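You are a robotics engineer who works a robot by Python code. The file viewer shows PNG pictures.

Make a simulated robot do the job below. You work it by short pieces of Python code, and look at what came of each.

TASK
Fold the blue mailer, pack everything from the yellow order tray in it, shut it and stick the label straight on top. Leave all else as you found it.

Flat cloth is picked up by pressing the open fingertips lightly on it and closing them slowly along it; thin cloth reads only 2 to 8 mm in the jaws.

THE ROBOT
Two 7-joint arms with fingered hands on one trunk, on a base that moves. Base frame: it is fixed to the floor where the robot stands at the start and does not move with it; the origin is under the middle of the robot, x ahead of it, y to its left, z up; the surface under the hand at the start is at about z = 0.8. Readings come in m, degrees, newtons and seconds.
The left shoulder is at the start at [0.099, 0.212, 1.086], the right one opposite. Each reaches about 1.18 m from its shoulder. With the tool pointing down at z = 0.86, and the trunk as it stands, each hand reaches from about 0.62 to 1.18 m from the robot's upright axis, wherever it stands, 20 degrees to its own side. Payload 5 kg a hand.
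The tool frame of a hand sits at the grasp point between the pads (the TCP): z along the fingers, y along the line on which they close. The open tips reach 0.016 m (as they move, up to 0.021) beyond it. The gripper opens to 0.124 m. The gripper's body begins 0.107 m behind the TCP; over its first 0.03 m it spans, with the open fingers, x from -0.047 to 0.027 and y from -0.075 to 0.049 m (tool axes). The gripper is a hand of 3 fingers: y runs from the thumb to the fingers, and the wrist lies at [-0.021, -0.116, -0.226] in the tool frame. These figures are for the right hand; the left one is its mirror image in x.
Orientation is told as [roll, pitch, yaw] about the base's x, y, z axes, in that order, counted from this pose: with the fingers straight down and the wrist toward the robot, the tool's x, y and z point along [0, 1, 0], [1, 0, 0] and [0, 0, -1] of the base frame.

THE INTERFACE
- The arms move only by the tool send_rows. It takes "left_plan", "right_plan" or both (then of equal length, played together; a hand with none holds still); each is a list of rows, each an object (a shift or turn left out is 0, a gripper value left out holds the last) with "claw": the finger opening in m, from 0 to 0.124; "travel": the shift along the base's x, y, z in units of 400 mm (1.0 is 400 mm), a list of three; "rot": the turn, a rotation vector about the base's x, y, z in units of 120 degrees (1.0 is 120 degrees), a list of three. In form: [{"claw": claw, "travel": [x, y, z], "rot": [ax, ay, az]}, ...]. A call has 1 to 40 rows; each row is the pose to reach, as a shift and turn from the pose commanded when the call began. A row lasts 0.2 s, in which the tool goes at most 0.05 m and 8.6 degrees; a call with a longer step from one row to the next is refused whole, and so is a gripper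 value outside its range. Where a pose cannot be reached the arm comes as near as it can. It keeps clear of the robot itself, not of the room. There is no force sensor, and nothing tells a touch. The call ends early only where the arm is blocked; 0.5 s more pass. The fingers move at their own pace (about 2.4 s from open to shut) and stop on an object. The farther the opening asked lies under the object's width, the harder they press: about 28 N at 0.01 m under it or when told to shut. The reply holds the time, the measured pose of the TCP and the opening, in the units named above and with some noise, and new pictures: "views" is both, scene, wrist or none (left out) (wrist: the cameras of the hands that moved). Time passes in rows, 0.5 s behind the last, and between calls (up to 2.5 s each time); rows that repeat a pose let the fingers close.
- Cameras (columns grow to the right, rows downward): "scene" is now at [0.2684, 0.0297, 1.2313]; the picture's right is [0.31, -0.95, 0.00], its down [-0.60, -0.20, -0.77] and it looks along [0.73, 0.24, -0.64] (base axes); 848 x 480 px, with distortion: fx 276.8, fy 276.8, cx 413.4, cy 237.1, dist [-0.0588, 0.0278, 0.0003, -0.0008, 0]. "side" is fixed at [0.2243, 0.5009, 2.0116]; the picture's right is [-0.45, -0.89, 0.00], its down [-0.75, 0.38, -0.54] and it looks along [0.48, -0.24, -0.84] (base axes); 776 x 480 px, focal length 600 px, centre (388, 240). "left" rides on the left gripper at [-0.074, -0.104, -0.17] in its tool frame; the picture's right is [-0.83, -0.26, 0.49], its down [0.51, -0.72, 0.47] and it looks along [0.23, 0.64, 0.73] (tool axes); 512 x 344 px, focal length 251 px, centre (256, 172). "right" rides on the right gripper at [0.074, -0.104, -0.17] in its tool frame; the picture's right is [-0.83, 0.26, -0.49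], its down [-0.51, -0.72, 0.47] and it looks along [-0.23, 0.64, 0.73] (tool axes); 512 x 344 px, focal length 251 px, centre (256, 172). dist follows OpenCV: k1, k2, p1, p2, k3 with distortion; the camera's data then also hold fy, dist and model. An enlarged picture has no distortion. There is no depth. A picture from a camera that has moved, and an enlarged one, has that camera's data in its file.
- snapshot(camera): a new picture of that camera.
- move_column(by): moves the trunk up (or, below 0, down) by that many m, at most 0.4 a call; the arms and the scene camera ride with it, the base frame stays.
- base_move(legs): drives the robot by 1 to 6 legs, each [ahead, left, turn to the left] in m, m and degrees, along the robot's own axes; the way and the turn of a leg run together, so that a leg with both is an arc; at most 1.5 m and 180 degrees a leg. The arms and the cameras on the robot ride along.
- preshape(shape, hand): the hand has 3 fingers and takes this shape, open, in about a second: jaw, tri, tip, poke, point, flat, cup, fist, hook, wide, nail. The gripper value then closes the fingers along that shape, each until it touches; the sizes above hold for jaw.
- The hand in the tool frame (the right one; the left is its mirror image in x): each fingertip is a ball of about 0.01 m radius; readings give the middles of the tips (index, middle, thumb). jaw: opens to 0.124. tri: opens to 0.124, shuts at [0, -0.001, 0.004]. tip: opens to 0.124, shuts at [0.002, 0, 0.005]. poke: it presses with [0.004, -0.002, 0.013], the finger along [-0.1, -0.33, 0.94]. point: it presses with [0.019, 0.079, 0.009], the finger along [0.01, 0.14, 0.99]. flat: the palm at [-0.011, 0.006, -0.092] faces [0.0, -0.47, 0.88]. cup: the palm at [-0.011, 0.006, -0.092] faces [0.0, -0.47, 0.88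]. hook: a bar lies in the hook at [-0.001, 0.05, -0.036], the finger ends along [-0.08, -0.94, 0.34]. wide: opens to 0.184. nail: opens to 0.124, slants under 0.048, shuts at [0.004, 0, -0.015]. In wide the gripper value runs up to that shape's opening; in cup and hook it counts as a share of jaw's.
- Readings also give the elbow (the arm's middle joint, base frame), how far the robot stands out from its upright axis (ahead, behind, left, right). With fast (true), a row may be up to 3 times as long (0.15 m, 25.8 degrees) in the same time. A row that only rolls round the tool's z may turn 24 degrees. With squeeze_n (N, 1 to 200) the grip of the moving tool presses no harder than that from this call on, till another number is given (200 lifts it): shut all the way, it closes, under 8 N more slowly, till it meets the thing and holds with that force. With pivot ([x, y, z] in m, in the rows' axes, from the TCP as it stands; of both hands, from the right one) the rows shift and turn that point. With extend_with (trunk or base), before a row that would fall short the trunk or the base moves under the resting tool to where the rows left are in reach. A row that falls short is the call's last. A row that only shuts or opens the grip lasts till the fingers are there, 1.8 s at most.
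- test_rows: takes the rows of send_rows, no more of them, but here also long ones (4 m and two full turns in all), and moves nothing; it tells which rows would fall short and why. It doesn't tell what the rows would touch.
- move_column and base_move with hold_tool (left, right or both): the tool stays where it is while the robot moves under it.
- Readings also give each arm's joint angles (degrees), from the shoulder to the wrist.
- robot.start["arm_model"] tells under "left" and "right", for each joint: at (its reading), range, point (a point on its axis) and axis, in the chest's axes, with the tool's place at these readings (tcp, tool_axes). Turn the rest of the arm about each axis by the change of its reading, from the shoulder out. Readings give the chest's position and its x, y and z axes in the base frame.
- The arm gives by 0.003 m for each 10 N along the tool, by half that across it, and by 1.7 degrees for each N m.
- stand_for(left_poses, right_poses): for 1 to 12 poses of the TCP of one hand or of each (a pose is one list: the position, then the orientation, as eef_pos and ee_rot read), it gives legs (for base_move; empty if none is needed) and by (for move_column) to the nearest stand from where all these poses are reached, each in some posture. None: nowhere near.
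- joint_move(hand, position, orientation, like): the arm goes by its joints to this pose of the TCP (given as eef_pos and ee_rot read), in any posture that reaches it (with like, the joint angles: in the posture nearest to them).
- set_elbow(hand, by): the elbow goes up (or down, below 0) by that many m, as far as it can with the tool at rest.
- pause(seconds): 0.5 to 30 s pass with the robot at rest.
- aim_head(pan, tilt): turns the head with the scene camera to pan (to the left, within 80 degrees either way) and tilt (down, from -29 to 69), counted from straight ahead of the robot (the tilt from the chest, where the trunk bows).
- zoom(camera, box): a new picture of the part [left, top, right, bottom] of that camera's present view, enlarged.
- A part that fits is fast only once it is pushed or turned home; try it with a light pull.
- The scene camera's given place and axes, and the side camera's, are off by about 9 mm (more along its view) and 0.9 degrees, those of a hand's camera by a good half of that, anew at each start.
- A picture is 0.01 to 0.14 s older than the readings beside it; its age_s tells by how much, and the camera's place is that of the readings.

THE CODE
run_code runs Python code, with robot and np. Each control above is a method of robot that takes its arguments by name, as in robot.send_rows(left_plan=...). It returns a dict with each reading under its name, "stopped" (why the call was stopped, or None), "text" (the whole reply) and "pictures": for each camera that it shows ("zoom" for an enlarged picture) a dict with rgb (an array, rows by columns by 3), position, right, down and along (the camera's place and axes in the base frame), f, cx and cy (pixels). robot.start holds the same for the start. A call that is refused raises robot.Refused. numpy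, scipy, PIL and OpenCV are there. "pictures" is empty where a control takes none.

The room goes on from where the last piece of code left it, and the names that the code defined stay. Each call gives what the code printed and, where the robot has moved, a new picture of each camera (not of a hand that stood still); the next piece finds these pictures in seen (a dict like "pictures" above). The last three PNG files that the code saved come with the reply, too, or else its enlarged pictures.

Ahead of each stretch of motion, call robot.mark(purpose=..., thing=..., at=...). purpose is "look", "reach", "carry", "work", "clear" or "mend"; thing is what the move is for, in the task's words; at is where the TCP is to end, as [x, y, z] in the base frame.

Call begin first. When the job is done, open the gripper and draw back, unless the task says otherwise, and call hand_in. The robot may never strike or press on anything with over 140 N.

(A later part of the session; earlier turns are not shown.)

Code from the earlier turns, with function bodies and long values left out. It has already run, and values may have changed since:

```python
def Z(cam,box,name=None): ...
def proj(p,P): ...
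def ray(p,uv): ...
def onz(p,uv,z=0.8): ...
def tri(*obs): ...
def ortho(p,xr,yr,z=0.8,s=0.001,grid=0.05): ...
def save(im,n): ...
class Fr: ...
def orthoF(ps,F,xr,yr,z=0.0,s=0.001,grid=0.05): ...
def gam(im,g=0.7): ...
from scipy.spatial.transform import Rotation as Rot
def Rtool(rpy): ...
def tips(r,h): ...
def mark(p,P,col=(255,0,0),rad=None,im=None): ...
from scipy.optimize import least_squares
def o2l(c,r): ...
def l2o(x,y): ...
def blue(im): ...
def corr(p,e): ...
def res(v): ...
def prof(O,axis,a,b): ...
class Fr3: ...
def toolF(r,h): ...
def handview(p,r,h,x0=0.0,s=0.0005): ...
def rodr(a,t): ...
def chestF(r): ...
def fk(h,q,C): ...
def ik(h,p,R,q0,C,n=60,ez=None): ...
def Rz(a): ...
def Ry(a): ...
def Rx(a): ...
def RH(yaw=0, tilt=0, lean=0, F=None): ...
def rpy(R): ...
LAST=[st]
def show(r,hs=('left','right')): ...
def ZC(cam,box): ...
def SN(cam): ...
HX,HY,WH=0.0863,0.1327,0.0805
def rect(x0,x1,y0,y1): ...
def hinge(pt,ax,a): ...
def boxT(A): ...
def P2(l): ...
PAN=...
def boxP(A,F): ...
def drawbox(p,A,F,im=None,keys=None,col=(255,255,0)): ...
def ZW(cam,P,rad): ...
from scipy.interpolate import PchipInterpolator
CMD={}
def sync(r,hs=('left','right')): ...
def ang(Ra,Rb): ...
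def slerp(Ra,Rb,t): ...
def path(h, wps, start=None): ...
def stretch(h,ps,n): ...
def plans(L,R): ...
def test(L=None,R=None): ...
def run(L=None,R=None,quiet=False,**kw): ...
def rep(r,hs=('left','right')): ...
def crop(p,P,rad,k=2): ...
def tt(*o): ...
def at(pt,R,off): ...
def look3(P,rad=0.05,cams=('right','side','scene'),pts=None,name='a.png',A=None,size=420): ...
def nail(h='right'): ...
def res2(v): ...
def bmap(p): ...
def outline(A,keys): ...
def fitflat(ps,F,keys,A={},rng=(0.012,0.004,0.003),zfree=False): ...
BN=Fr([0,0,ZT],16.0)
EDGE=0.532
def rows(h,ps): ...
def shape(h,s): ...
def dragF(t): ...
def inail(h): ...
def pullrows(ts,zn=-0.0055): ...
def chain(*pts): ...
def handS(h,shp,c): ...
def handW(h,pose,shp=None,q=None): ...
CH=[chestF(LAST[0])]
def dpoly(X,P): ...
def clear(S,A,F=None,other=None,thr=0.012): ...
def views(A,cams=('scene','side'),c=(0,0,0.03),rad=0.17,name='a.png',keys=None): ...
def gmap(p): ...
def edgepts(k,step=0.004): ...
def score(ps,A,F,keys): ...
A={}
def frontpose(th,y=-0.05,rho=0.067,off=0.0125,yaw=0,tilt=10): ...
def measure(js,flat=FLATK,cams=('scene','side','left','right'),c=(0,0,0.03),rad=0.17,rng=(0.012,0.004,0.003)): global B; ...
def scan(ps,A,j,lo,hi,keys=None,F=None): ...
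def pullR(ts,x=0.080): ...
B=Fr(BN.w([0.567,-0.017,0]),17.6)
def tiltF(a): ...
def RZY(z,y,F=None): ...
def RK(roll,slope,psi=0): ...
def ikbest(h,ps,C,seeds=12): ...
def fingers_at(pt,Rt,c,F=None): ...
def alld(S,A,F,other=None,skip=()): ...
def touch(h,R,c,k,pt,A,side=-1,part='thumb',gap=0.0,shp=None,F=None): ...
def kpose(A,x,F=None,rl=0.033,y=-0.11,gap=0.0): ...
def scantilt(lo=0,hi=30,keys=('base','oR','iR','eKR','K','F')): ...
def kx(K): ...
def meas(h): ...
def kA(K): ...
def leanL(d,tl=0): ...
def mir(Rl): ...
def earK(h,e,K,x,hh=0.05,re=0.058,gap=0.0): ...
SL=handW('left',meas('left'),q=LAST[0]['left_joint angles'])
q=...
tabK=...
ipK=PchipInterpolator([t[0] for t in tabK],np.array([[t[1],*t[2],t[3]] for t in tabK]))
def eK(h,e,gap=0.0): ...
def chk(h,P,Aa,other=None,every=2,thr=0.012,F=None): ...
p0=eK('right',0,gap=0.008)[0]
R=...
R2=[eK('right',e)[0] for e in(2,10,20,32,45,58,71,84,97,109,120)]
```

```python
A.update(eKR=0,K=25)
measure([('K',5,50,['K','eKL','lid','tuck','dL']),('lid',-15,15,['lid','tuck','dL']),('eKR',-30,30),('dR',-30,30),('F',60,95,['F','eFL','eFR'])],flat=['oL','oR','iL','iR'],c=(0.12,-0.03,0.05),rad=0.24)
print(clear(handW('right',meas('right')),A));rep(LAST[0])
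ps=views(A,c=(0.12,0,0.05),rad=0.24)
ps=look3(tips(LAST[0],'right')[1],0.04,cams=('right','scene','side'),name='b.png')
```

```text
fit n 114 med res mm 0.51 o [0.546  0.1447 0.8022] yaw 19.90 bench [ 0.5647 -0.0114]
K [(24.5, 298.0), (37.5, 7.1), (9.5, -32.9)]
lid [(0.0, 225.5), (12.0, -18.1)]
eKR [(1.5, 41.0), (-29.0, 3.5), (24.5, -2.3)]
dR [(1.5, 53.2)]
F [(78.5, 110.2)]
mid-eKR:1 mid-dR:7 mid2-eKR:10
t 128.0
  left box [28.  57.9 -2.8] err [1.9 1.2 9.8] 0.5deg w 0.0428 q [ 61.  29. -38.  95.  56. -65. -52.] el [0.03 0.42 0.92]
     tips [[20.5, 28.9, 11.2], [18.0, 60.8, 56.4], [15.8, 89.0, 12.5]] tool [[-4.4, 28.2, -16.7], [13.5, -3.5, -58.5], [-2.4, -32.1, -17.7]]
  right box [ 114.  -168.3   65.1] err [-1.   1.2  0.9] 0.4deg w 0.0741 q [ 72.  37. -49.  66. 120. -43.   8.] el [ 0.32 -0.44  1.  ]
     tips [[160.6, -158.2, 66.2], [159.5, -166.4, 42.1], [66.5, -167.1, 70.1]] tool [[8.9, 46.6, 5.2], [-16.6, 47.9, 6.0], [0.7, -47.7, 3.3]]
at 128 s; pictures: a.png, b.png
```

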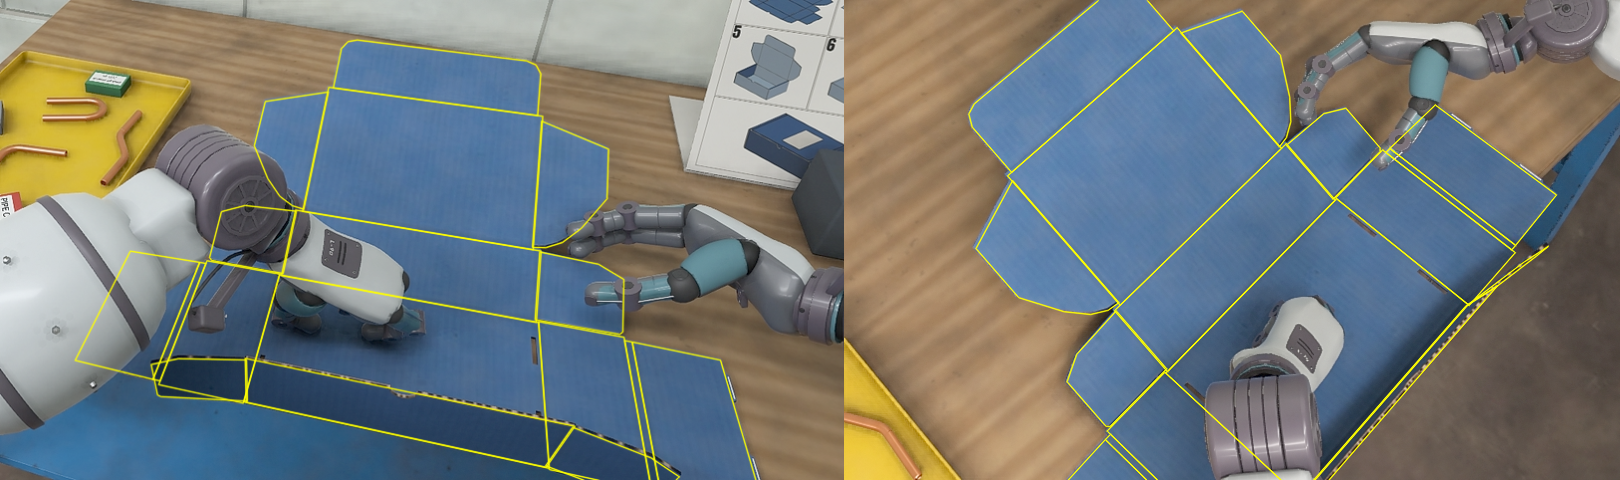

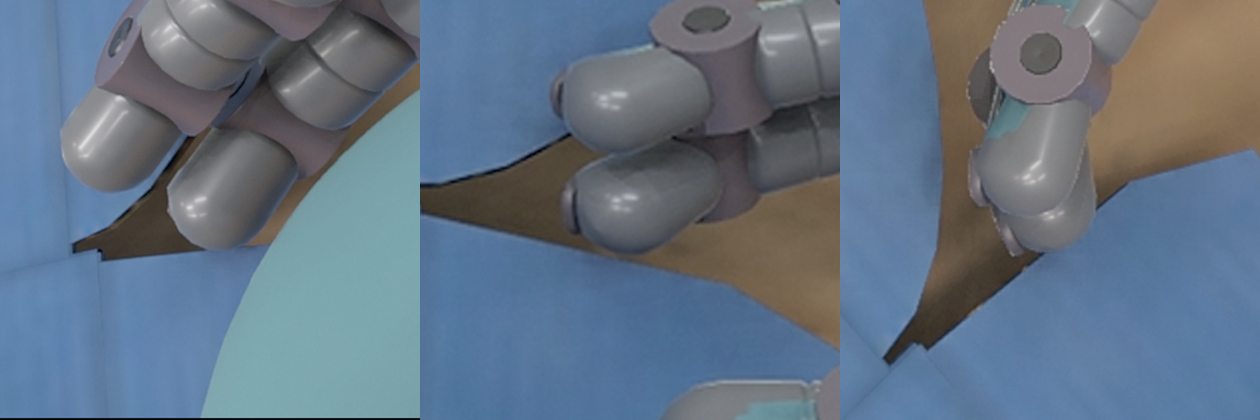

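```python
R=path('right',[(CMD['right'][0]+B.d([0.0,-0.03,0.006]),None,None,0.012),(CMD['right'][0]+B.d([0.0,-0.075,0.008]),None,None,0.02)])
robot.mark(purpose='mend',thing='back wall of the blue mailer',at=list(R[-1][0]))
r=run(None,R)
measure([('K',5,70,['K','eKL','lid','tuck','dL']),('lid',-15,15,['lid','tuck','dL']),('eKR',-30,30)],flat=['oL','oR','iL','iR'],c=(0.12,-0.03,0.05),rad=0.24)
save(np.zeros((8,8,3),np.uint8),'a.png')
```

```text
t 130.4
  left box [28.  57.7 -2.8] err [2.  1.1 9.8] 0.5deg w 0.0428 q [ 61.  29. -38.  95.  56. -65. -52.] el [0.03 0.42 0.92]
     tips [[20.5, 28.7, 11.2], [18.1, 60.7, 56.4], [15.9, 88.9, 12.5]] tool [[-4.4, 28.2, -16.7], [13.5, -3.5, -58.5], [-2.4, -32.1, -17.7]]
  right box [ 113.4 -243.4   72.2] err [-1.6  1.1  0. ] 0.3deg w 0.0747 q [ 73.  39. -46.  60. 124. -50.   3.] el [ 0.32 -0.45  1.  ]
     tips [[160.0, -233.2, 73.3], [158.3, -242.2, 50.0], [65.9, -242.3, 77.2]] tool [[8.9, 46.6, 5.2], [-16.2, 47.2, 5.0], [0.7, -47.7, 3.3]]
fit n 123 med res mm 0.47 o [0.5464 0.1446 0.8022] yaw 19.93 bench [ 0.565  -0.0116]
K [(24.5, 335.5), (39.0, 21.1), (8.0, 0.2)]
lid [(0.0, 235.6), (-8.5, -1.2), (13.5, -11.9)]
eKR [(1.0, 52.0), (-28.5, 0.5)]
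at 130 s; pictures: scene, right, side, a.png
```

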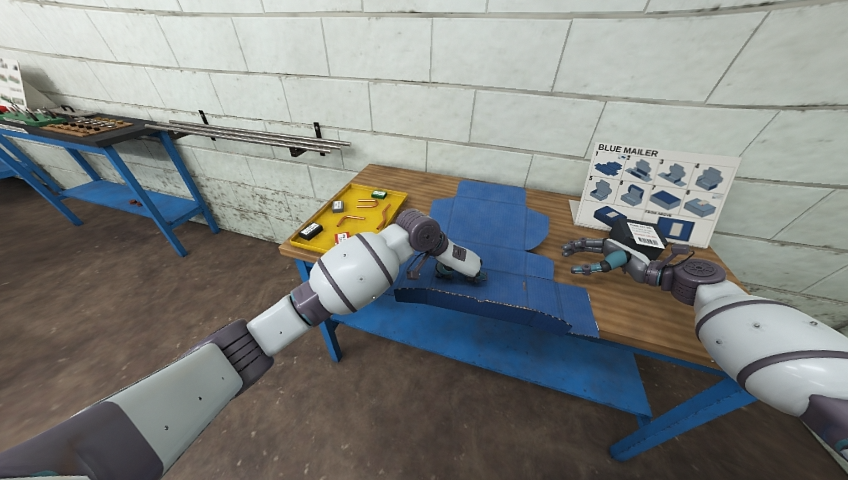

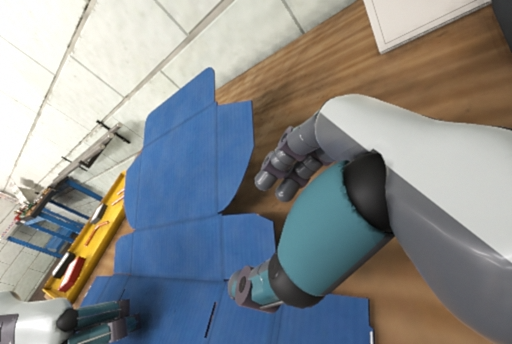

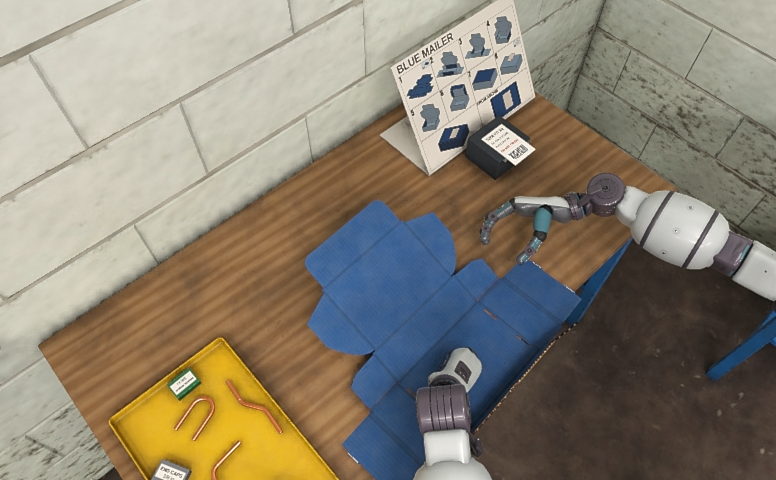

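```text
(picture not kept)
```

```python
A.update(K=24.5,lid=0,eKR=0,dR=0,F=79)
def opt(h,Rn,c,k,pt,Aa,part='thumb',side=-1,skip=(),other=None,gap=0.0,shp=None,want=0.014,lam=2e-5,F=None,panels=None):
    F=F or B;BP={n:P for n,P in boxP(Aa,F).items() if panels is None or n in panels}
    O=None if other is None else np.vstack(list(other.values()))
    def mk(v): return touch(h,Rot.from_rotvec(np.radians(v)).as_matrix()@Rn,c,k,pt,Aa,side=side,part=part,gap=gap,shp=shp,F=F)
    def rs(v):
        S=handW(h,mk(v),shp);X=np.vstack(list(S.values()));lab=np.concatenate([[n]*len(x) for n,x in S.items()]);out=[]
        for n,P in BP.items():
            d=dpoly(X[:,:3],P)-X[:,3]-0.001;m=np.array([(l,n) in skip or (l in part.split('+') and n==k) for l in lab]);out.append(np.where(m,0,np.maximum(0,want-d)))
        Y=BN.l(X[:,:3]);out.append(np.maximum(0,want-(np.hypot(np.maximum(0,EDGE-Y[:,0]),np.maximum(0,Y[:,2]+0.0022))-X[:,3]))*2)
        if O is not None: out.append(np.maximum(0,0.03-(np.linalg.norm(X[:,None,:3]-O[None,:,:3],axis=2)-X[:,None,3]-O[None,:,3]).min(1)))
        return np.r_[np.concatenate(out),v*np.sqrt(lam)*0.1]
    v=least_squares(rs,np.zeros(3),diff_step=None,x_scale=10,max_nfev=25).x
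    return mk(v),v
def descr(Rt):
    M=B.R.T@Rt;z=M[:,2];y=M[:,1];psi=np.degrees(np.arctan2(-z[0],z[1]));sl=np.degrees(np.arcsin(-z[2]))
    rl=min(np.arange(-90,91,1.),key=lambda a:ang(RK(a,sl,psi),Rt));return int(rl),int(round(sl)),int(round(psi))
pv=np.mean(tips(LAST[0],'left')[[0,2]],0)
Lst=leanL(-19);psL=[Lst[0]+[0,0,0.010],Lst[1],0.045];qL,_,_=ik('left',psL[0],psL[1],LAST[0]['left_joint angles'],CH[0]);SL=handW('left',psL,q=qL)
print(np.round(B.R.T@Lst[1],2))
for K in(75,80,85,90): print(K,clear({k:SL[k] for k in('palm','wrist','fore','mid','index2')},{**A,'K':K}))
PN=('K','lid','dR','eKR','oR','iR','base')
for K,rl,y in((24.5,0.04,-0.12),(50,0.035,-0.115),(80,0.03,-0.115),(80,-0.025,-0.115)):
    Aa={**A,'K':K};k='lid' if rl>0 else 'K'
    ps,v=opt('right',RK(0,17,14),0.015,k,(0.1663+rl,y),Aa,skip=(('thumb','dR'),('thumb','K'),('thumb','lid'),('thumb','eKR')),panels=PN,gap=0.006 if K<30 else 0)
    q,e,_=ik('right',ps[0],ps[1],LAST[0]['right_joint angles'],CH[0]);print(K,descr(ps[1]),np.round(q),'%.3f'%e,clear(handW('right',ps,q=q),Aa))
```

```text
[[ 0.99  0.1   0.05]
 [ 0.1  -1.   -0.  ]
 [ 0.05  0.01 -1.  ]]
75 index2-base:6 index2-bench:10
80 index2-base:6 index2-bench:10
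85 index2-base:6 index2-bench:10 wrist-dL:10
90 wrist-dL:-9 index2-base:6 index2-bench:10
24.5 (-4, 20, 0) [ 79.  12. -24.  29. 107. -54. -19.] 0.000 thumb2-dR:-8 wrist-bench:2 mid-bench:2 palm-dR:4 index2-dR:4 thumb-dR:7 mid2-bench:9
50 (10, 2, 38) [ 86.  15. -40.  26. 121. -83.  -0.] 0.073 thumb-lid:1 thumb-dR:5 thumb2-dR:8
80 (1, 12, 32) [ 93.  10. -33.   9. 110. -88. -15.] 0.000 thumb-lid:1 thumb-dR:6 thumb2-dR:9
80 (2, 11, 33) [ 93.   8. -36.   2. 113. -90. -22.] 0.020 thumb-K:1 thumb-eKR:8 thumb2-eKR:10 thumb2-K:11
at 130 s; pictures: none, as the robot has not moved
```

```python
def wallK(h,K,rr,y,x,gap=0.0,e=0):
    s=1 if h=='left' else -1;n='L' if s>0 else 'R';Aa={**A,'K':K,'lid':0,'eK'+n:e};Rt=RK(*x[:3]);Rt=mir(Rt) if s>0 else Rt
    k='lid' if rr>0.08 else ('K' if y<0.1292 else 'eK'+n)
    return touch(h,Rt,x[3],k,(HX+rr,s*y),Aa,part='index+mid',shp='jaw',gap=gap),Aa
seq=[(24.5,0.118,0.115,(35,10,5,0.06),0.005,0),(30,0.115,0.115,(32,11,6,0.06),0,0),(39,0.108,0.115,(26,12,8,0.055),0,0),(49,0.097,0.115,(21,14,10,0.05),0,0),(59,0.084,0.117,(16,16,12,0.045),0,0),(68,0.072,0.12,(12,18,14,0.045),0,0),(75,0.063,0.128,(10,20,15,0.045),0,0),(78,0.059,0.15,(9,21,15,0.045),0,0),(80,0.058,0.175,(8,22,15,0.045),0,0),(82,0.058,0.19,(8,22,15,0.045),0,3),
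(83,0.058,0.19,(8,23,15,0.045),0,14),(83,0.058,0.19,(8,25,15,0.045),0,28),(83,0.058,0.19,(8,27,15,0.045),0,42),(83,0.058,0.188,(8,30,15,0.045),0,56),(83,0.058,0.186,(8,33,15,0.045),0,70),(83,0.058,0.185,(8,36,15,0.045),0,82),(83,0.058,0.185,(8,38,15,0.045),0,90)]
PA=[wallK('right',K,rr,y,x,g,e) for K,rr,y,x,g,e in seq];R2=[p for p,a in PA]
Lst=leanL(-23);psL=[Lst[0]+[0,0,0.010],Lst[1],0.045];qL,_,_=ik('left',psL[0],psL[1],LAST[0]['left_joint angles'],CH[0]);SL=handW('left',psL,q=qL)
for K in(80,83,86): print(K,clear({k:SL[k] for k in('palm','wrist','fore','mid')},{**A,'K':K}))
p0=R2[0]
R=path('right',[(p0[0]+B.d([0.0,-0.115,0.012]),p0[1],0.06,0.02),(p0[0]+B.d([0,-0.08,0.002]),None,None,0.018),(p0[0],None,None,0.02)])
chk('right',R,A,SL,every=1,thr=0.009);print()
chk('right',R2,[a for p,a in PA],SL,every=1,thr=0.007)
```

```text
80 
83 wrist-dL:3
86 wrist-dL:-8
7 [ 75  26 -31  48  98 -64  37]  mid2-bench:8 mid-bench:8
8 [ 74  25 -31  50  96 -63  38]  index-dR:6 mid2-bench:7 mid-bench:7
9 [ 73  24 -31  51  95 -63  40]  index-dR:5 mid2-bench:7 mid-bench:7 index2-dR:9
10 [ 73  23 -30  52  94 -62  41]  index-dR:5 mid2-bench:6 mid-bench:6 index2-dR:8
11 [ 73  22 -30  54  92 -61  42]  index-dR:6 index2-dR:6 mid2-bench:6 mid-bench:6 index-lid:8
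12 [ 72  21 -30  54  91 -61  43]  index2-dR:2 mid2-bench:6 mid-bench:6 index-lid:6 index-dR:7

0 [ 80  29 -55  54 113 -50  41]  index2-dR:2 mid2-bench:6 mid-bench:6 index-lid:6
1 [ 78  30 -50  58 109 -51  40]  index2-dR:-2 index-lid:1 index-dR:3
2 [ 75  29 -45  60 108 -53  34]  index-lid:1 index2-dR:3 index-dR:3
3 [ 73  30 -41  63 106 -54  30]  index-lid:1 index-dR:3 index2-dR:7
4 [ 70  30 -38  65 105 -56  25]  index-lid:1 index-K:2 index-dR:2 index-eKR:7
5 [ 68  30 -35  66 103 -58  20]  index-K:1 index-lid:3 index-eKR:4 mid-K:5 mid-eKR:5 index-dR:5
6 [ 67  30 -34  67 102 -60  18]  index-K:1 index-eKR:1 mid-eKR:3 mid-K:5
7 [ 66  31 -31  66 101 -62  16]  index-eKR:1 mid-eKR:2
8 [ 66  31 -29  65 101 -64  14]  index-eKR:1 mid-eKR:2
9 [ 65  32 -27  66 101 -65  14]  index-eKR:1 mid-eKR:2
10 [ 63  33 -26  69  99 -65  15]  index-eKR:1 mid-eKR:3
11 [ 62  34 -26  74  97 -64  18]  index-eKR:1 mid-eKR:6
12 [ 60  36 -27  78  94 -63  21]  index-eKR:1
13 [ 60  37 -28  82  91 -62  25]  index-eKR:1
14 [ 60  38 -29  86  87 -61  28]  index-eKR:1
15 [ 60  38 -31  89  83 -60  32]  index-eKR:1
16 [ 61  39 -33  90  81 -60  34]  index-eKR:1
at 130 s; pictures: none, as the robot has not moved
```

```python
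Lst=[Lst[0]+B.d([-0.004,0,0])*0,Lst[1],0.045]
m=meas('left');dR=RH(-83,0,4,B)@RH(-83,0,27,B).T
tgt=pv+dR@(m[0]-pv)+B.d([-0.002,0,0])+[0,0,-0.011]
L=path('left',[(tgt,dR@CMD['left'][1],None,0.003)])
robot.mark(purpose='reach',thing='back wall of the blue mailer',at=list(R[-1][0]))
run(L,R,quiet=True)
robot.mark(purpose='work',thing='back wall of the blue mailer',at=list(R2[9][0]))
r=run(None,R2[1:11])
A.update(K=82,eKR=10)
measure([('K',60,100,['K','eKL','lid','tuck','dR']),('eKR',-10,50)],flat=['oL','oR','iL','iR'],c=(0.08,-0.05,0.1),rad=0.22);ps=views(A,cams=('scene','right'),c=(0.08,-0.03,0.1),rad=0.2)
```

```text
t 135.9
  left box [21.6 56.8 -7.6] err [ 2.3 -0.4  8.8] 0.4deg w 0.043 q [ 68.  24. -37.  81.  71. -80. -50.] el [0.09 0.4  0.94]
     tips [[21.3, 27.6, 10.1], [35.2, 62.2, 50.7], [17.8, 88.7, 10.4]] tool [[-3.4, 29.1, -17.4], [13.5, -3.5, -58.5], [-0.7, -32.0, -18.3]]
  right box [  56.6 -201.5   57.1] err [-1.5  2.3 -1.1] 0.4deg w 0.0457 q [ 72.  42. -50.  69. 120. -53.  10.] el [ 0.31 -0.48  1.01]
     tips [[86.7, -189.6, 56.2], [84.2, -198.5, 35.5], [23.1, -203.4, 62.8]] tool [[8.0, 31.2, 3.9], [-14.7, 31.7, 4.6], [0.2, -33.8, 4.0]]
fit n 113 med res mm 0.26 o [0.5452 0.144  0.8022] yaw 19.51 bench [ 0.5638 -0.0119]
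K [(68.5, 254.7), (94.0, 1.0), (84.5, -4.1)]
eKR [(24.0, 70.0), (-3.5, -11.1)]
at 136 s; pictures: scene, right, left, side, a.png
```

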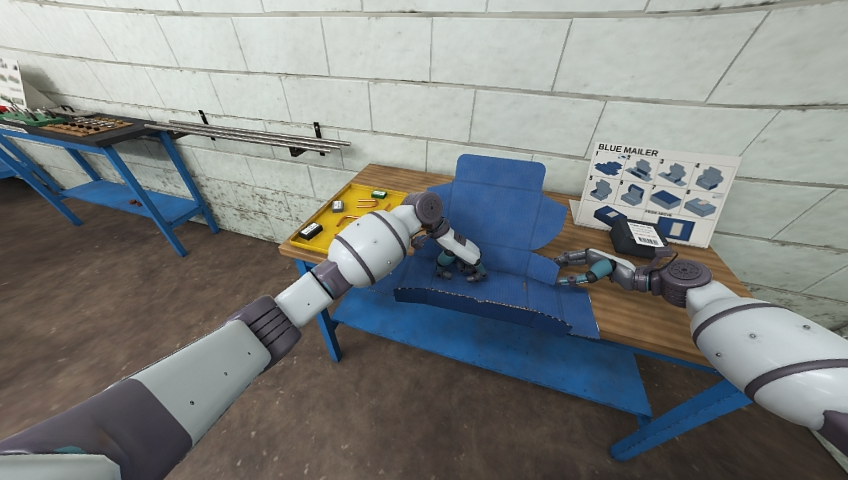

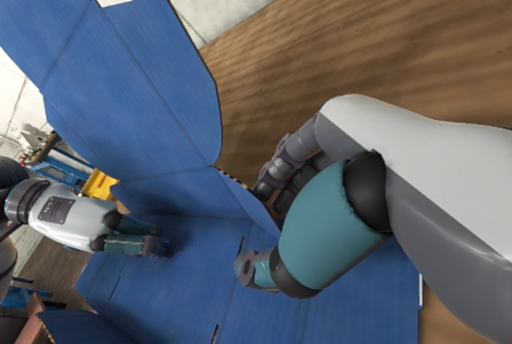

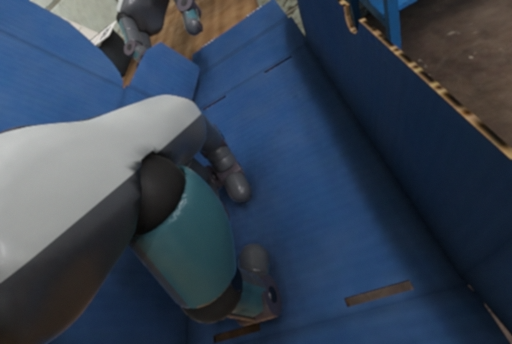

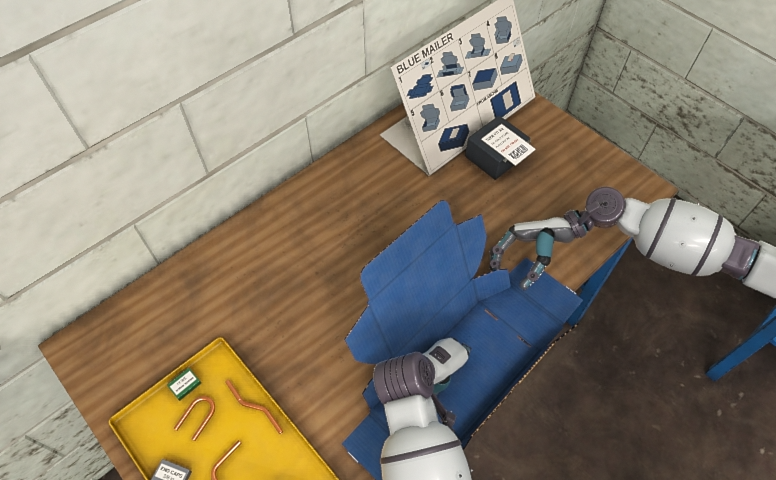

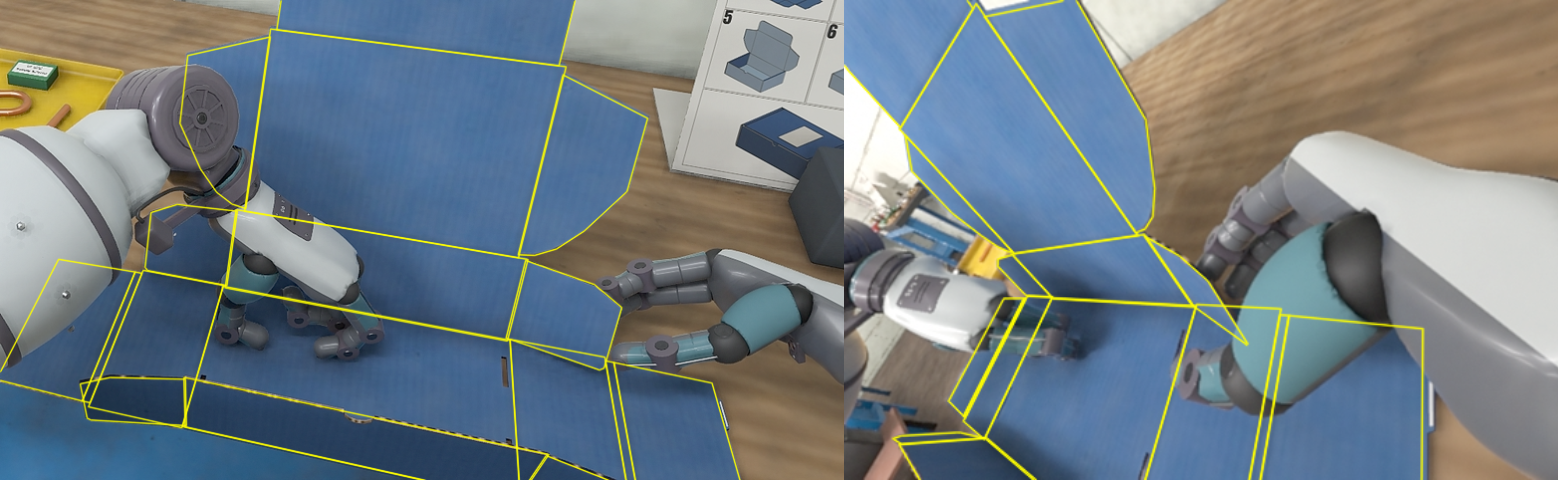

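```python
seq=[(69,0.058,0.19,(8,23,15,0.045),0,33),(70,0.058,0.19,(8,25,15,0.045),0,46),(70,0.058,0.188,(8,27,15,0.045),0,60),(70,0.058,0.186,(8,30,14,0.045),0,74),(70,0.058,0.185,(8,32,13,0.045),0,88),(70,0.058,0.185,(8,33,12,0.045),0,99),(70,0.058,0.185,(8,33,12,0.045),0,104)]
PA=[wallK('right',K,rr,y,x,g,e) for K,rr,y,x,g,e in seq];R=[p for p,a in PA]
chk('right',R,[a for p,a in PA],SL,every=3,thr=0.009)
robot.mark(purpose='work',thing='right back ear of the blue mailer',at=list(R[-1][0]))
r=run(None,R)
A.update(K=69,eKR=100)
measure([('K',20,100,['K','eKL','lid','tuck','dR']),('eKR',30,130)],flat=None,c=(0.08,-0.05,0.1),rad=0.22);ps=views(A,cams=('scene','right'),c=(0.08,-0.03,0.1),rad=0.2)
```

```text
0 [ 70  42 -46  72 115 -54  14]  index-eKR:1
3 [ 67  44 -44  84 100 -50  27]  index-eKR:1
6 [ 66  44 -45  89  91 -48  35]  index-eKR:1
t 137.8
  left box [22.4 57.  -7.6] err [ 2.2 -0.5  8.8] 0.4deg w 0.043 q [ 68.  24. -37.  81.  71. -80. -50.] el [0.09 0.4  0.94]
     tips [[22.4, 27.9, 10.1], [36.0, 62.5, 50.7], [18.4, 88.9, 10.4]] tool [[-3.4, 29.1, -17.4], [13.5, -3.5, -58.5], [-0.7, -32.0, -18.3]]
  right box [  20.  -139.6   73.8] err [-0.3 -0.3 -1.1] 0.2deg w 0.046 q [ 76.  48. -60.  89. 101. -39.  33.] el [ 0.3  -0.52  1.04]
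     tips [[51.1, -128.7, 73.0], [48.5, -141.5, 53.1], [-13.7, -138.9, 78.4]] tool [[9.0, 31.4, 3.9], [-14.7, 31.7, 4.6], [0.2, -33.8, 4.0]]
K [(44.0, 282.3), (63.0, 16.4), (60.5, 16.0)]
eKR [(100.5, 56.3), (81.0, 6.8), (112.5, 6.2)]
at 138 s; pictures: scene, right, side, a.png
```

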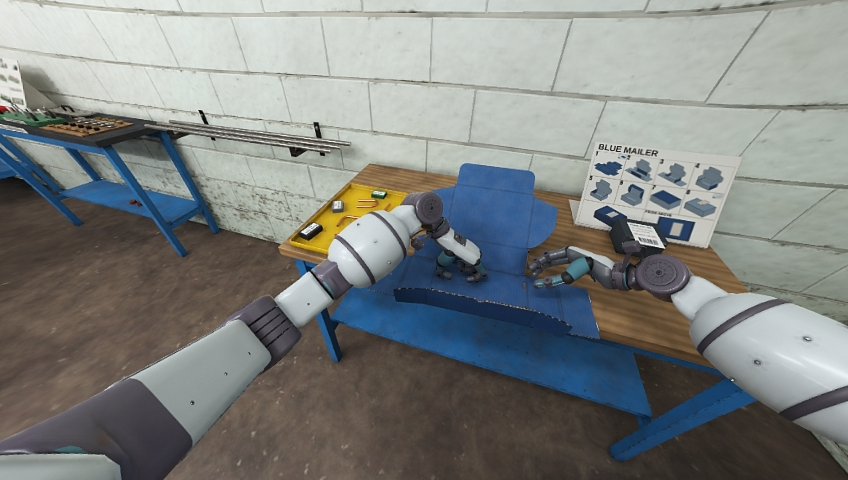

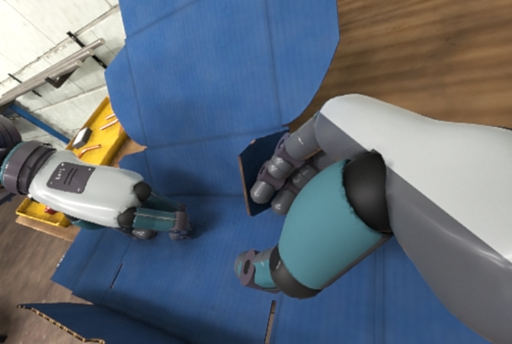

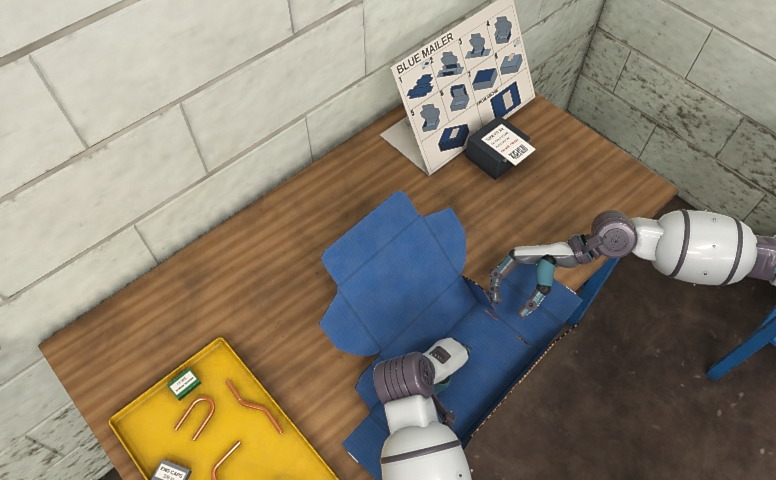

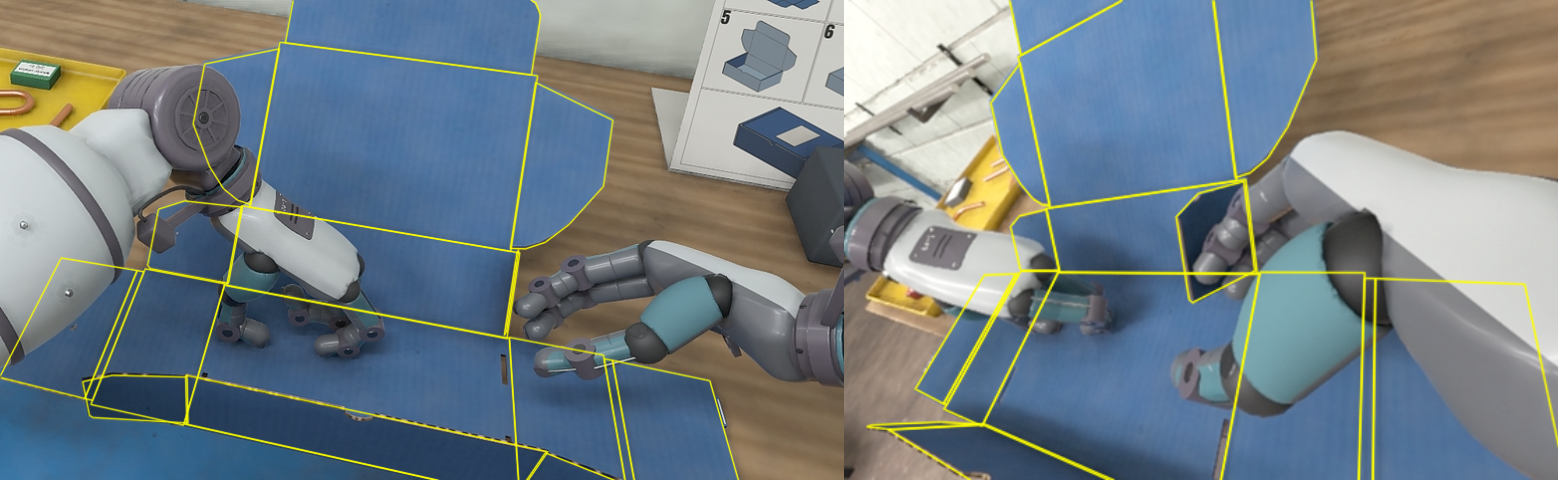

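```python
Rt=RK(25,15,8)
R=path('right',[(CMD['right'][0]+B.d([0.012,-0.045,-0.002]),slerp(CMD['right'][1],Rt,0.3),0.055,0.016),(B.w([0.075,-0.235,0.07]),Rt,0.075,0.02)])
robot.mark(purpose='reach',thing='right back ear of the blue mailer',at=list(R[-1][0]))
r=run(None,R)
measure([('K',15,70,['K','eKL','lid','tuck','dR']),('eKR',10,100)],flat=None,c=(0.1,-0.05,0.08),rad=0.22);ps=views(A,cams=('scene','right'),c=(0.1,-0.03,0.06),rad=0.16)
```

```text
t 140.0
  left box [22.4 56.9 -7.6] err [ 2.2 -0.6  8.8] 0.4deg w 0.043 q [ 68.  24. -37.  81.  71. -80. -50.] el [0.09 0.4  0.94]
     tips [[22.4, 27.8, 10.1], [36.0, 62.4, 50.7], [18.4, 88.8, 10.4]] tool [[-3.4, 29.1, -17.4], [13.5, -3.5, -58.5], [-0.7, -32.0, -18.3]]
  right box [  74.8 -233.6   69.1] err [-0.2  1.4 -0.9] 0.1deg w 0.0735 q [ 73.  45. -52.  70. 120. -50.  28.] el [ 0.3  -0.5   1.03]
     tips [[119.6, -225.6, 55.1], [110.4, -233.1, 34.3], [30.6, -230.3, 88.4]] tool [[8.2, 46.6, 5.3], [-15.7, 47.0, 4.7], [-0.1, -48.2, 4.0]]
K [(35.5, 329.2), (21.5, 32.1), (57.0, -24.2)]
eKR [(48.5, 97.3), (85.5, -7.0), (95.5, -13.6)]
at 140 s; pictures: scene, right, side, a.png
```

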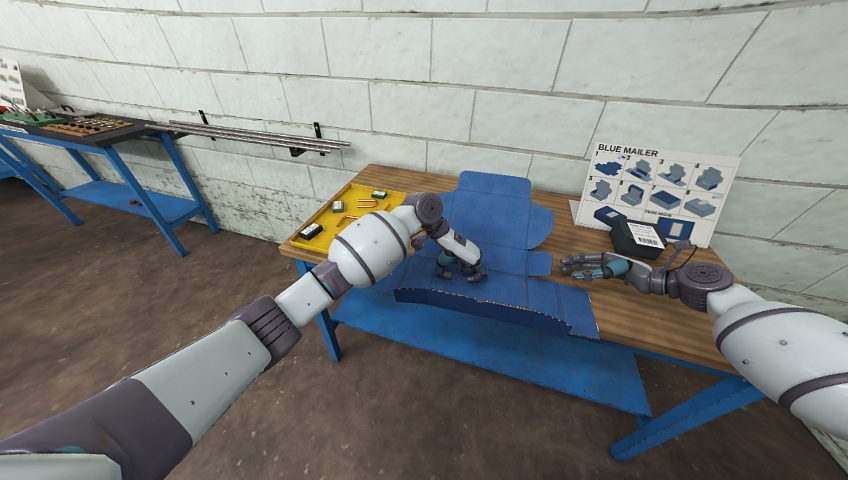

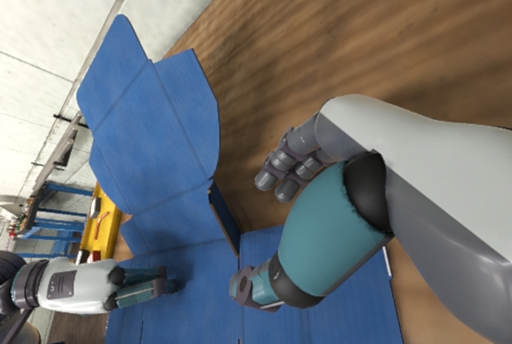

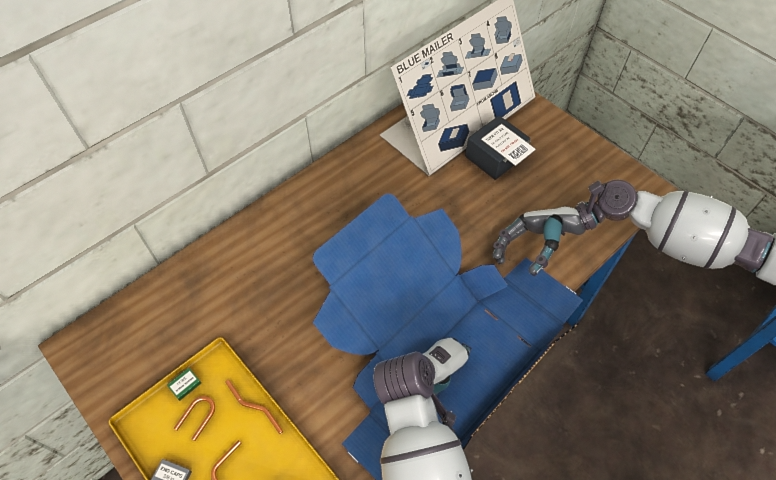

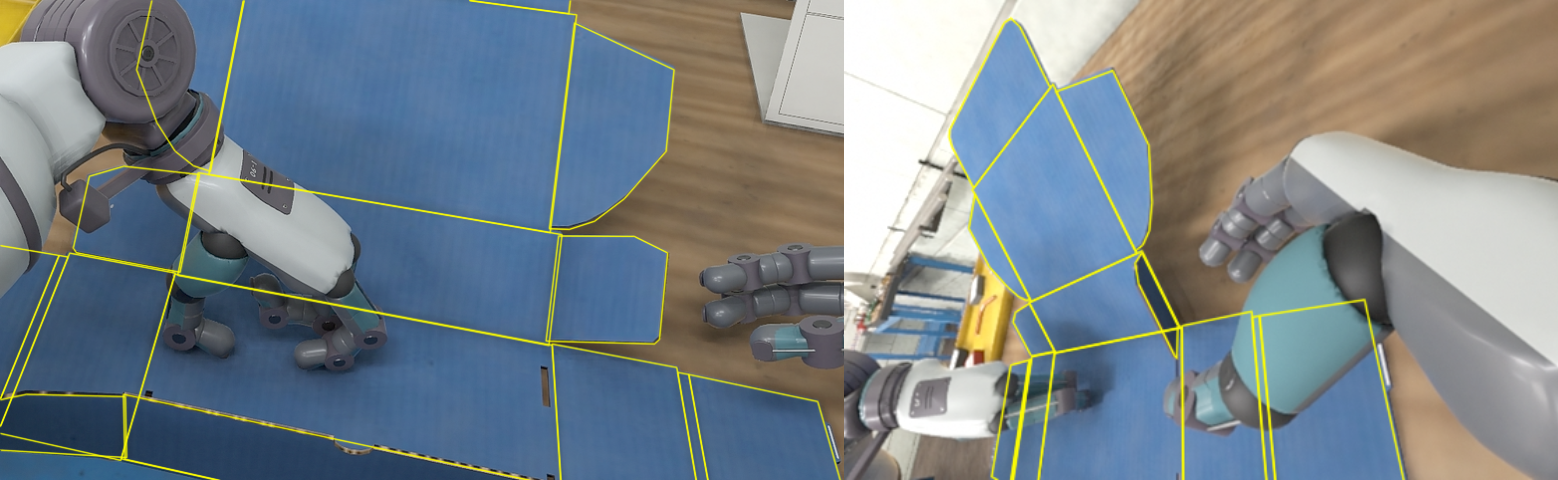

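```python
from scipy.optimize import brentq
def planed(S,k,Aa,side=-1,F=None):
    F=F or B;T=boxT(Aa)[k];n=F.d(T[:3,2])*side;P=F.w(T[:3,:3]@np.r_[PAN[k][0,:2],-0.001]+T[:3,3]);return ((S[:,:3]-P)@n-S[:,3]).min()-0.001
def earK2(h,e,K,x,g,re=0.056,hh=0.05):
    def f(c):
        ps,Aa=earK(h,e,K,(*x,c),re=re,hh=hh);S=handW(h,ps,'jaw');return planed(np.vstack([S['index'],S['mid']]),'K',Aa)-g
    c=brentq(f,-0.02,0.124);return earK(h,e,K,(*x,max(c,0)),re=re,hh=hh)
tab=[(48,35.5,(15,14,6),0.008,0.052),(60,36,(15,14,6),0.008,0.052),(75,37,(15,14,6),0.008,0.052),(90,38,(15,14,6),0.007,0.052),(105,42,(17,14,5),0.003,0.053),(120,49,(20,14,4),0.001,0.055),(135,55,(23,14,2),0.001,0.056),(150,59,(26,13,0),0.001,0.057),(163,61,(28,13,0),0,0.057),(172,62,(28,13,0),0,0.057),(178,62,(28,13,0),0,0.057)]
PA=[earK2('right',e,K,x,g,re) for e,K,x,g,re in tab];R2=[p for p,a in PA];print([round(p[2],3) for p in R2])
SL=handW('left',meas('left'),q=LAST[0]['left_joint angles'])
chk('right',R2,[a for p,a in PA],SL,every=1,thr=0.01)
p0=R2[0];R=path('right',[(p0[0]+B.d([0.004,-0.055,0.002]),p0[1],p0[2],0.02),(p0[0]+B.d([0.002,-0.012,0]),None,None,0.015)])
print();chk('right',R,A,SL,every=1,thr=0.01)
```

```text
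[0.05, 0.06, 0.07, 0.073, 0.064, 0.053, 0.043, 0.031, 0.019, 0.01, 0.004]
0 [ 73  30 -42  55 116 -51  14]  thumb-eKR:1
1 [ 71  29 -38  57 111 -52  17]  thumb-eKR:1 index-dR:9
2 [ 70  28 -36  59 107 -53  19]  thumb-eKR:1 index-dR:9
3 [ 69  27 -34  61 104 -53  22]  thumb-eKR:1 index2-dR:5 index-dR:8
4 [ 67  28 -34  66 100 -51  28]  thumb-eKR:1 index2-dR:3 index-dR:4 index-lid:4
5 [ 65  29 -34  71  96 -49  36]  thumb-eKR:1 index-lid:2 index-K:3 index-dR:4 index2-dR:5 index2-lid:7 index-eKR:8
6 [ 64  30 -36  75  92 -46  44]  thumb-eKR:1 index-K:2 index-lid:4 index2-eKR:6 index2-K:7 index2-lid:7 mid-K:7
7 [ 63  30 -36  77  88 -44  51]  thumb-eKR:1 index-K:2 mid-K:4 index2-K:7 index2-eKR:9 mid2-K:9 index-lid:10
8 [ 63  29 -37  77  87 -45  53]  index-K:1 thumb-eKR:1 mid-K:1 index2-K:7 mid2-K:7
9 [ 63  29 -37  76  86 -45  53]  mid-K:1 index-K:1 thumb-eKR:1 mid-eKR:6 index-eKR:6 thumb-K:7 index2-K:7
10 [ 63  28 -36  76  86 -45  53]  mid-eKR:1 index-eKR:1 thumb-K:1 thumb-eKR:1 index-K:1 mid-K:1 mid2-eKR:6
at 140 s; pictures: none, as the robot has not moved
```

```python
robot.mark(purpose='work',thing='right back ear of the blue mailer',at=list(R2[-1][0]))
Rall=R+R2+[[R2[-1][0],R2[-1][1],0.001]]*2
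r=run(None,Rall,squeeze_n=15)
A.update(K=62,eKR=175)
measure([('K',30,90,['K','eKL','lid','tuck','dR']),('eKR',120,182)],flat=None,c=(0.1,-0.05,0.08),rad=0.22);ps=views(A,cams=('scene','side'),c=(0.1,-0.08,0.04),rad=0.09)
```

```text
t 145.4
  left box [22.4 56.9 -7.6] err [ 2.2 -0.6  8.8] 0.4deg w 0.043 q [ 68.  24. -37.  81.  71. -80. -50.] el [0.09 0.4  0.94]
     tips [[22.3, 28.0, 8.8], [36.0, 62.4, 50.7], [18.4, 88.8, 10.4]] tool [[-3.4, 28.9, -16.1], [13.5, -3.5, -58.5], [-0.7, -32.0, -18.3]]
  right box [109.4 -78.2  44.1] err [ 0.4 -0.4 -0.6] 0.2deg w 0.013 q [ 78.  38. -66.  75. 110. -29.  49.] el [ 0.33 -0.44  1.01]
     tips [[126.3, -74.2, 43.5], [115.2, -79.2, 24.0], [96.5, -73.7, 50.6]] tool [[8.0, 14.9, 4.0], [-14.9, 14.2, 3.6], [0.6, -14.8, 2.9]]
K [(55.5, 239.8), (73.0, 3.5), (80.0, -0.2)]
eKR [(170.0, 37.7), (159.5, 5.5), (129.5, -3.3)]
at 145 s; pictures: scene, right, side, a.png
```

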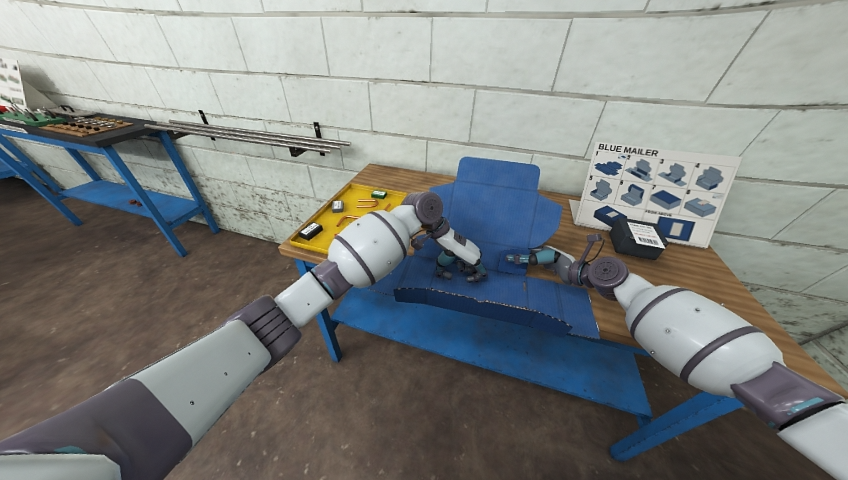

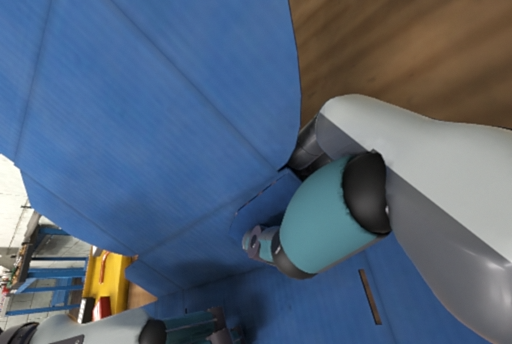

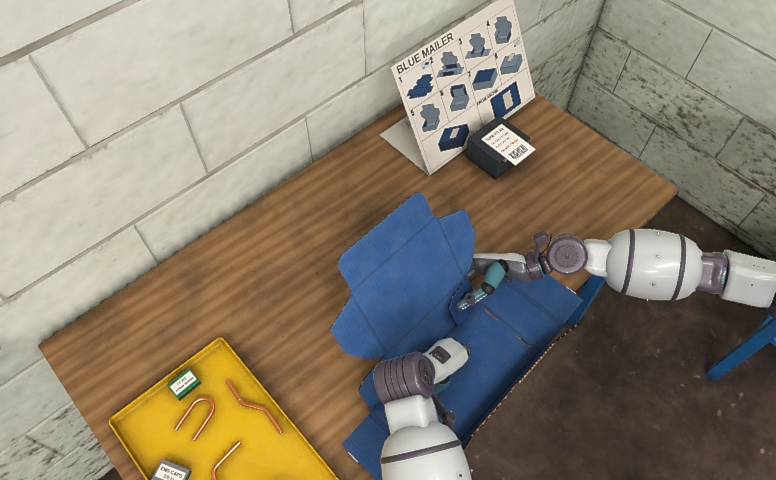

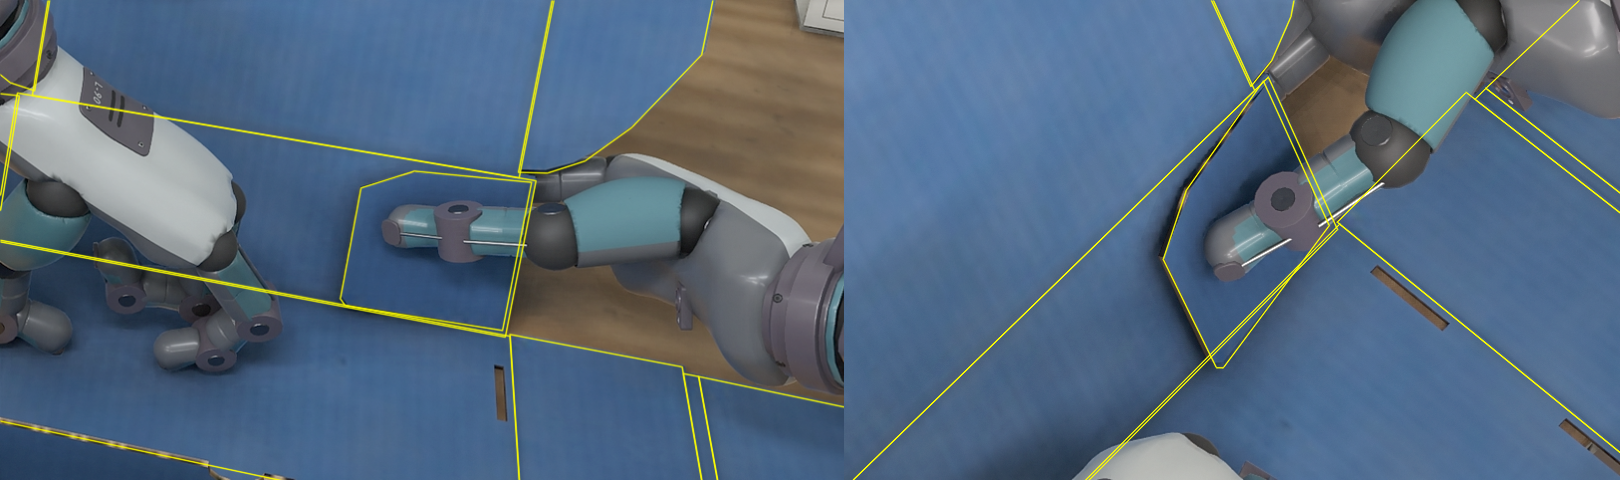

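```python
def earF(h,e,Fw,yaw,tilt,c,hh,re,gap=0.0):
    s=1 if h=='left' else -1;k='eF'+('L' if s>0 else 'R');Aa={**A,'F':Fw,k:e};Rt=RH(-s*yaw,tilt,0,B)
    def mk(c): return touch(h,Rt,c,k,(-HX-hh,s*(0.1292+re)),Aa,part='index' if e<130 else 'index+mid',shp='jaw',gap=gap)
    if c is None: c=max(0,brentq(lambda c:planed(handW(h,mk(c),'jaw')['thumb'],'F',Aa)-0.001,-0.02,0.124))
    return mk(c),Aa
tabF=[(-10,79,10,25,0.06,0.04,0.068,0.008),(-2,83,10,25,0.06,0.04,0.068,0),(10,86,10,24,0.06,0.04,0.067,0),(24,87,10,22,0.06,0.041,0.066,0),(39,87,9,19,0.06,0.042,0.064,0),(54,86,8,16,0.06,0.043,0.062,0),(69,84,6,14,0.062,0.044,0.06,0),(84,81,4,12,0.065,0.045,0.06,0),(99,79,2,11,None,0.046,0.06,0),(114,79,0,11,None,0.046,0.06,0),(128,79,0,11,None,0.046,0.06,0),(140,79,0,11,None,0.046,0.06,0),(151,79,0,11,None,0.046,0.06,0),(161,79,0,11,None,0.046,0.06,0),(170,79,0,11,None,0.046,0.06,0),(176,79,0,11,None,0.046,0.06,0)]
A.update(K=36,eKR=84)
PF=[earF('right',*t) for t in tabF];RF=[p for p,a in PF];print([round(p[2],3) for p in RF])
chk('right',RF,[a for p,a in PF],SL,every=2,thr=0.01)
Rrel=[p for p in R2[::-1][2:9]]
Rrel+=path('right',[(Rrel[-1][0]+B.d([-0.004,-0.05,0.008]),None,0.07,0.025)],start=Rrel[-1])
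p0=RF[0]
Rgo=path('right',[(B.w([-0.04,-0.235,0.125]),slerp(Rrel[-1][1],p0[1],0.55),0.06,0.04),(p0[0]+B.d([-0.02,-0.005,0.075]),p0[1],0.06,0.04),(p0[0]+B.d([-0.006,0,0.02]),None,None,0.028),(p0[0],None,None,0.012)],start=Rrel[-1])
print();chk('right',Rgo,A,SL,every=1,thr=0.015);print(len(Rgo))
```

```text
[0.06, 0.06, 0.06, 0.06, 0.06, 0.06, 0.062, 0.065, 0.056, 0.054, 0.048, 0.039, 0.031, 0.022, 0.013, 0.007]
0 [ 64  67 -74 131  -9 -51  82]  mid-eFR:4 mid2-eFR:4 index2-eFR:9 index-eFR:9
2 [ 67  65 -72 128  -3 -49  77]  index-eFR:1 index2-eFR:2 mid-eFR:5 mid2-eFR:5
4 [ 72  61 -72 125   9 -53  70]  index-eFR:1 index2-eFR:1
6 [ 75  56 -71 123  17 -62  67]  index2-eFR:0 index-eFR:1
8 [ 78  50 -71 122  20 -71  68]  index-eFR:1 index2-eFR:2 thumb2-F:4 thumb2-eFR:5 thumb-F:6 thumb-eFR:6
10 [ 78  46 -72 122  17 -77  71]  thumb2-F:1 index-eFR:1 thumb-F:2 index2-eFR:5 thumb2-eFR:9
12 [ 78  44 -73 122  16 -79  73]  index-eFR:1 thumb-F:2 thumb2-F:2 index2-eFR:7
14 [ 78  43 -74 123  15 -80  74]  index-eFR:1 thumb-F:2 mid-eFR:5 thumb2-F:5 thumb-eFR:8 index2-eFR:9 mid-F:9
15 [ 78  43 -75 124  15 -80  74]  index-eFR:1 thumb-F:2 mid-eFR:3 index-F:3 mid-F:3 thumb-eFR:3 thumb2-F:6

12 [ 48  66 -52 136  -2 -52  70]  mid-eFR:11 index-eFR:14
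13 [ 47  65 -53 134  -4 -51  70]  mid-eFR:7 index-eFR:12 mid2-eFR:13 index2-eFR:13
14 [ 46  64 -53 133  -4 -51  70]  mid-eFR:5 mid2-eFR:6 index-eFR:10 index2-eFR:10
15 [ 46  63 -53 131  -5 -50  70]  mid-eFR:4 mid2-eFR:4 index2-eFR:9 index-eFR:9
16
at 145 s; pictures: none, as the robot has not moved
```

```python
robot.mark(purpose='reach',thing='right front ear of the blue mailer',at=list(Rgo[-1][0]))
run(None,Rrel+Rgo,quiet=True)
measure([('K',15,70,['K','eKL','lid','tuck','dR']),('eKR',50,120),('F',60,100,['F','eFL']),('eFR',-30,20)],flat=['oL','oR','iL','iR'],c=(0.03,-0.05,0.06),rad=0.22)
print(clear(handW('right',meas('right')),A))
ps=views(A,cams=('scene','right'),c=(0.03,-0.08,0.04),rad=0.14)
```

```text
fit n 151 med res mm 0.44 o [0.5441 0.1437 0.8022] yaw 19.46 bench [ 0.5627 -0.0118]
K [(37.0, 220.0), (19.0, 42.8), (48.0, 10.1)]
eKR [(92.5, 69.3), (102.5, 9.6), (109.5, 3.0)]
F [(78.5, 97.2), (81.0, 86.5), (88.5, 6.7)]
eFR [(-3.0, 35.2), (-17.0, 1.7), (-24.0, -7.3)]
mid-eFR:12 mid2-eFR:12
at 151 s; pictures: scene, right, side, a.png
```

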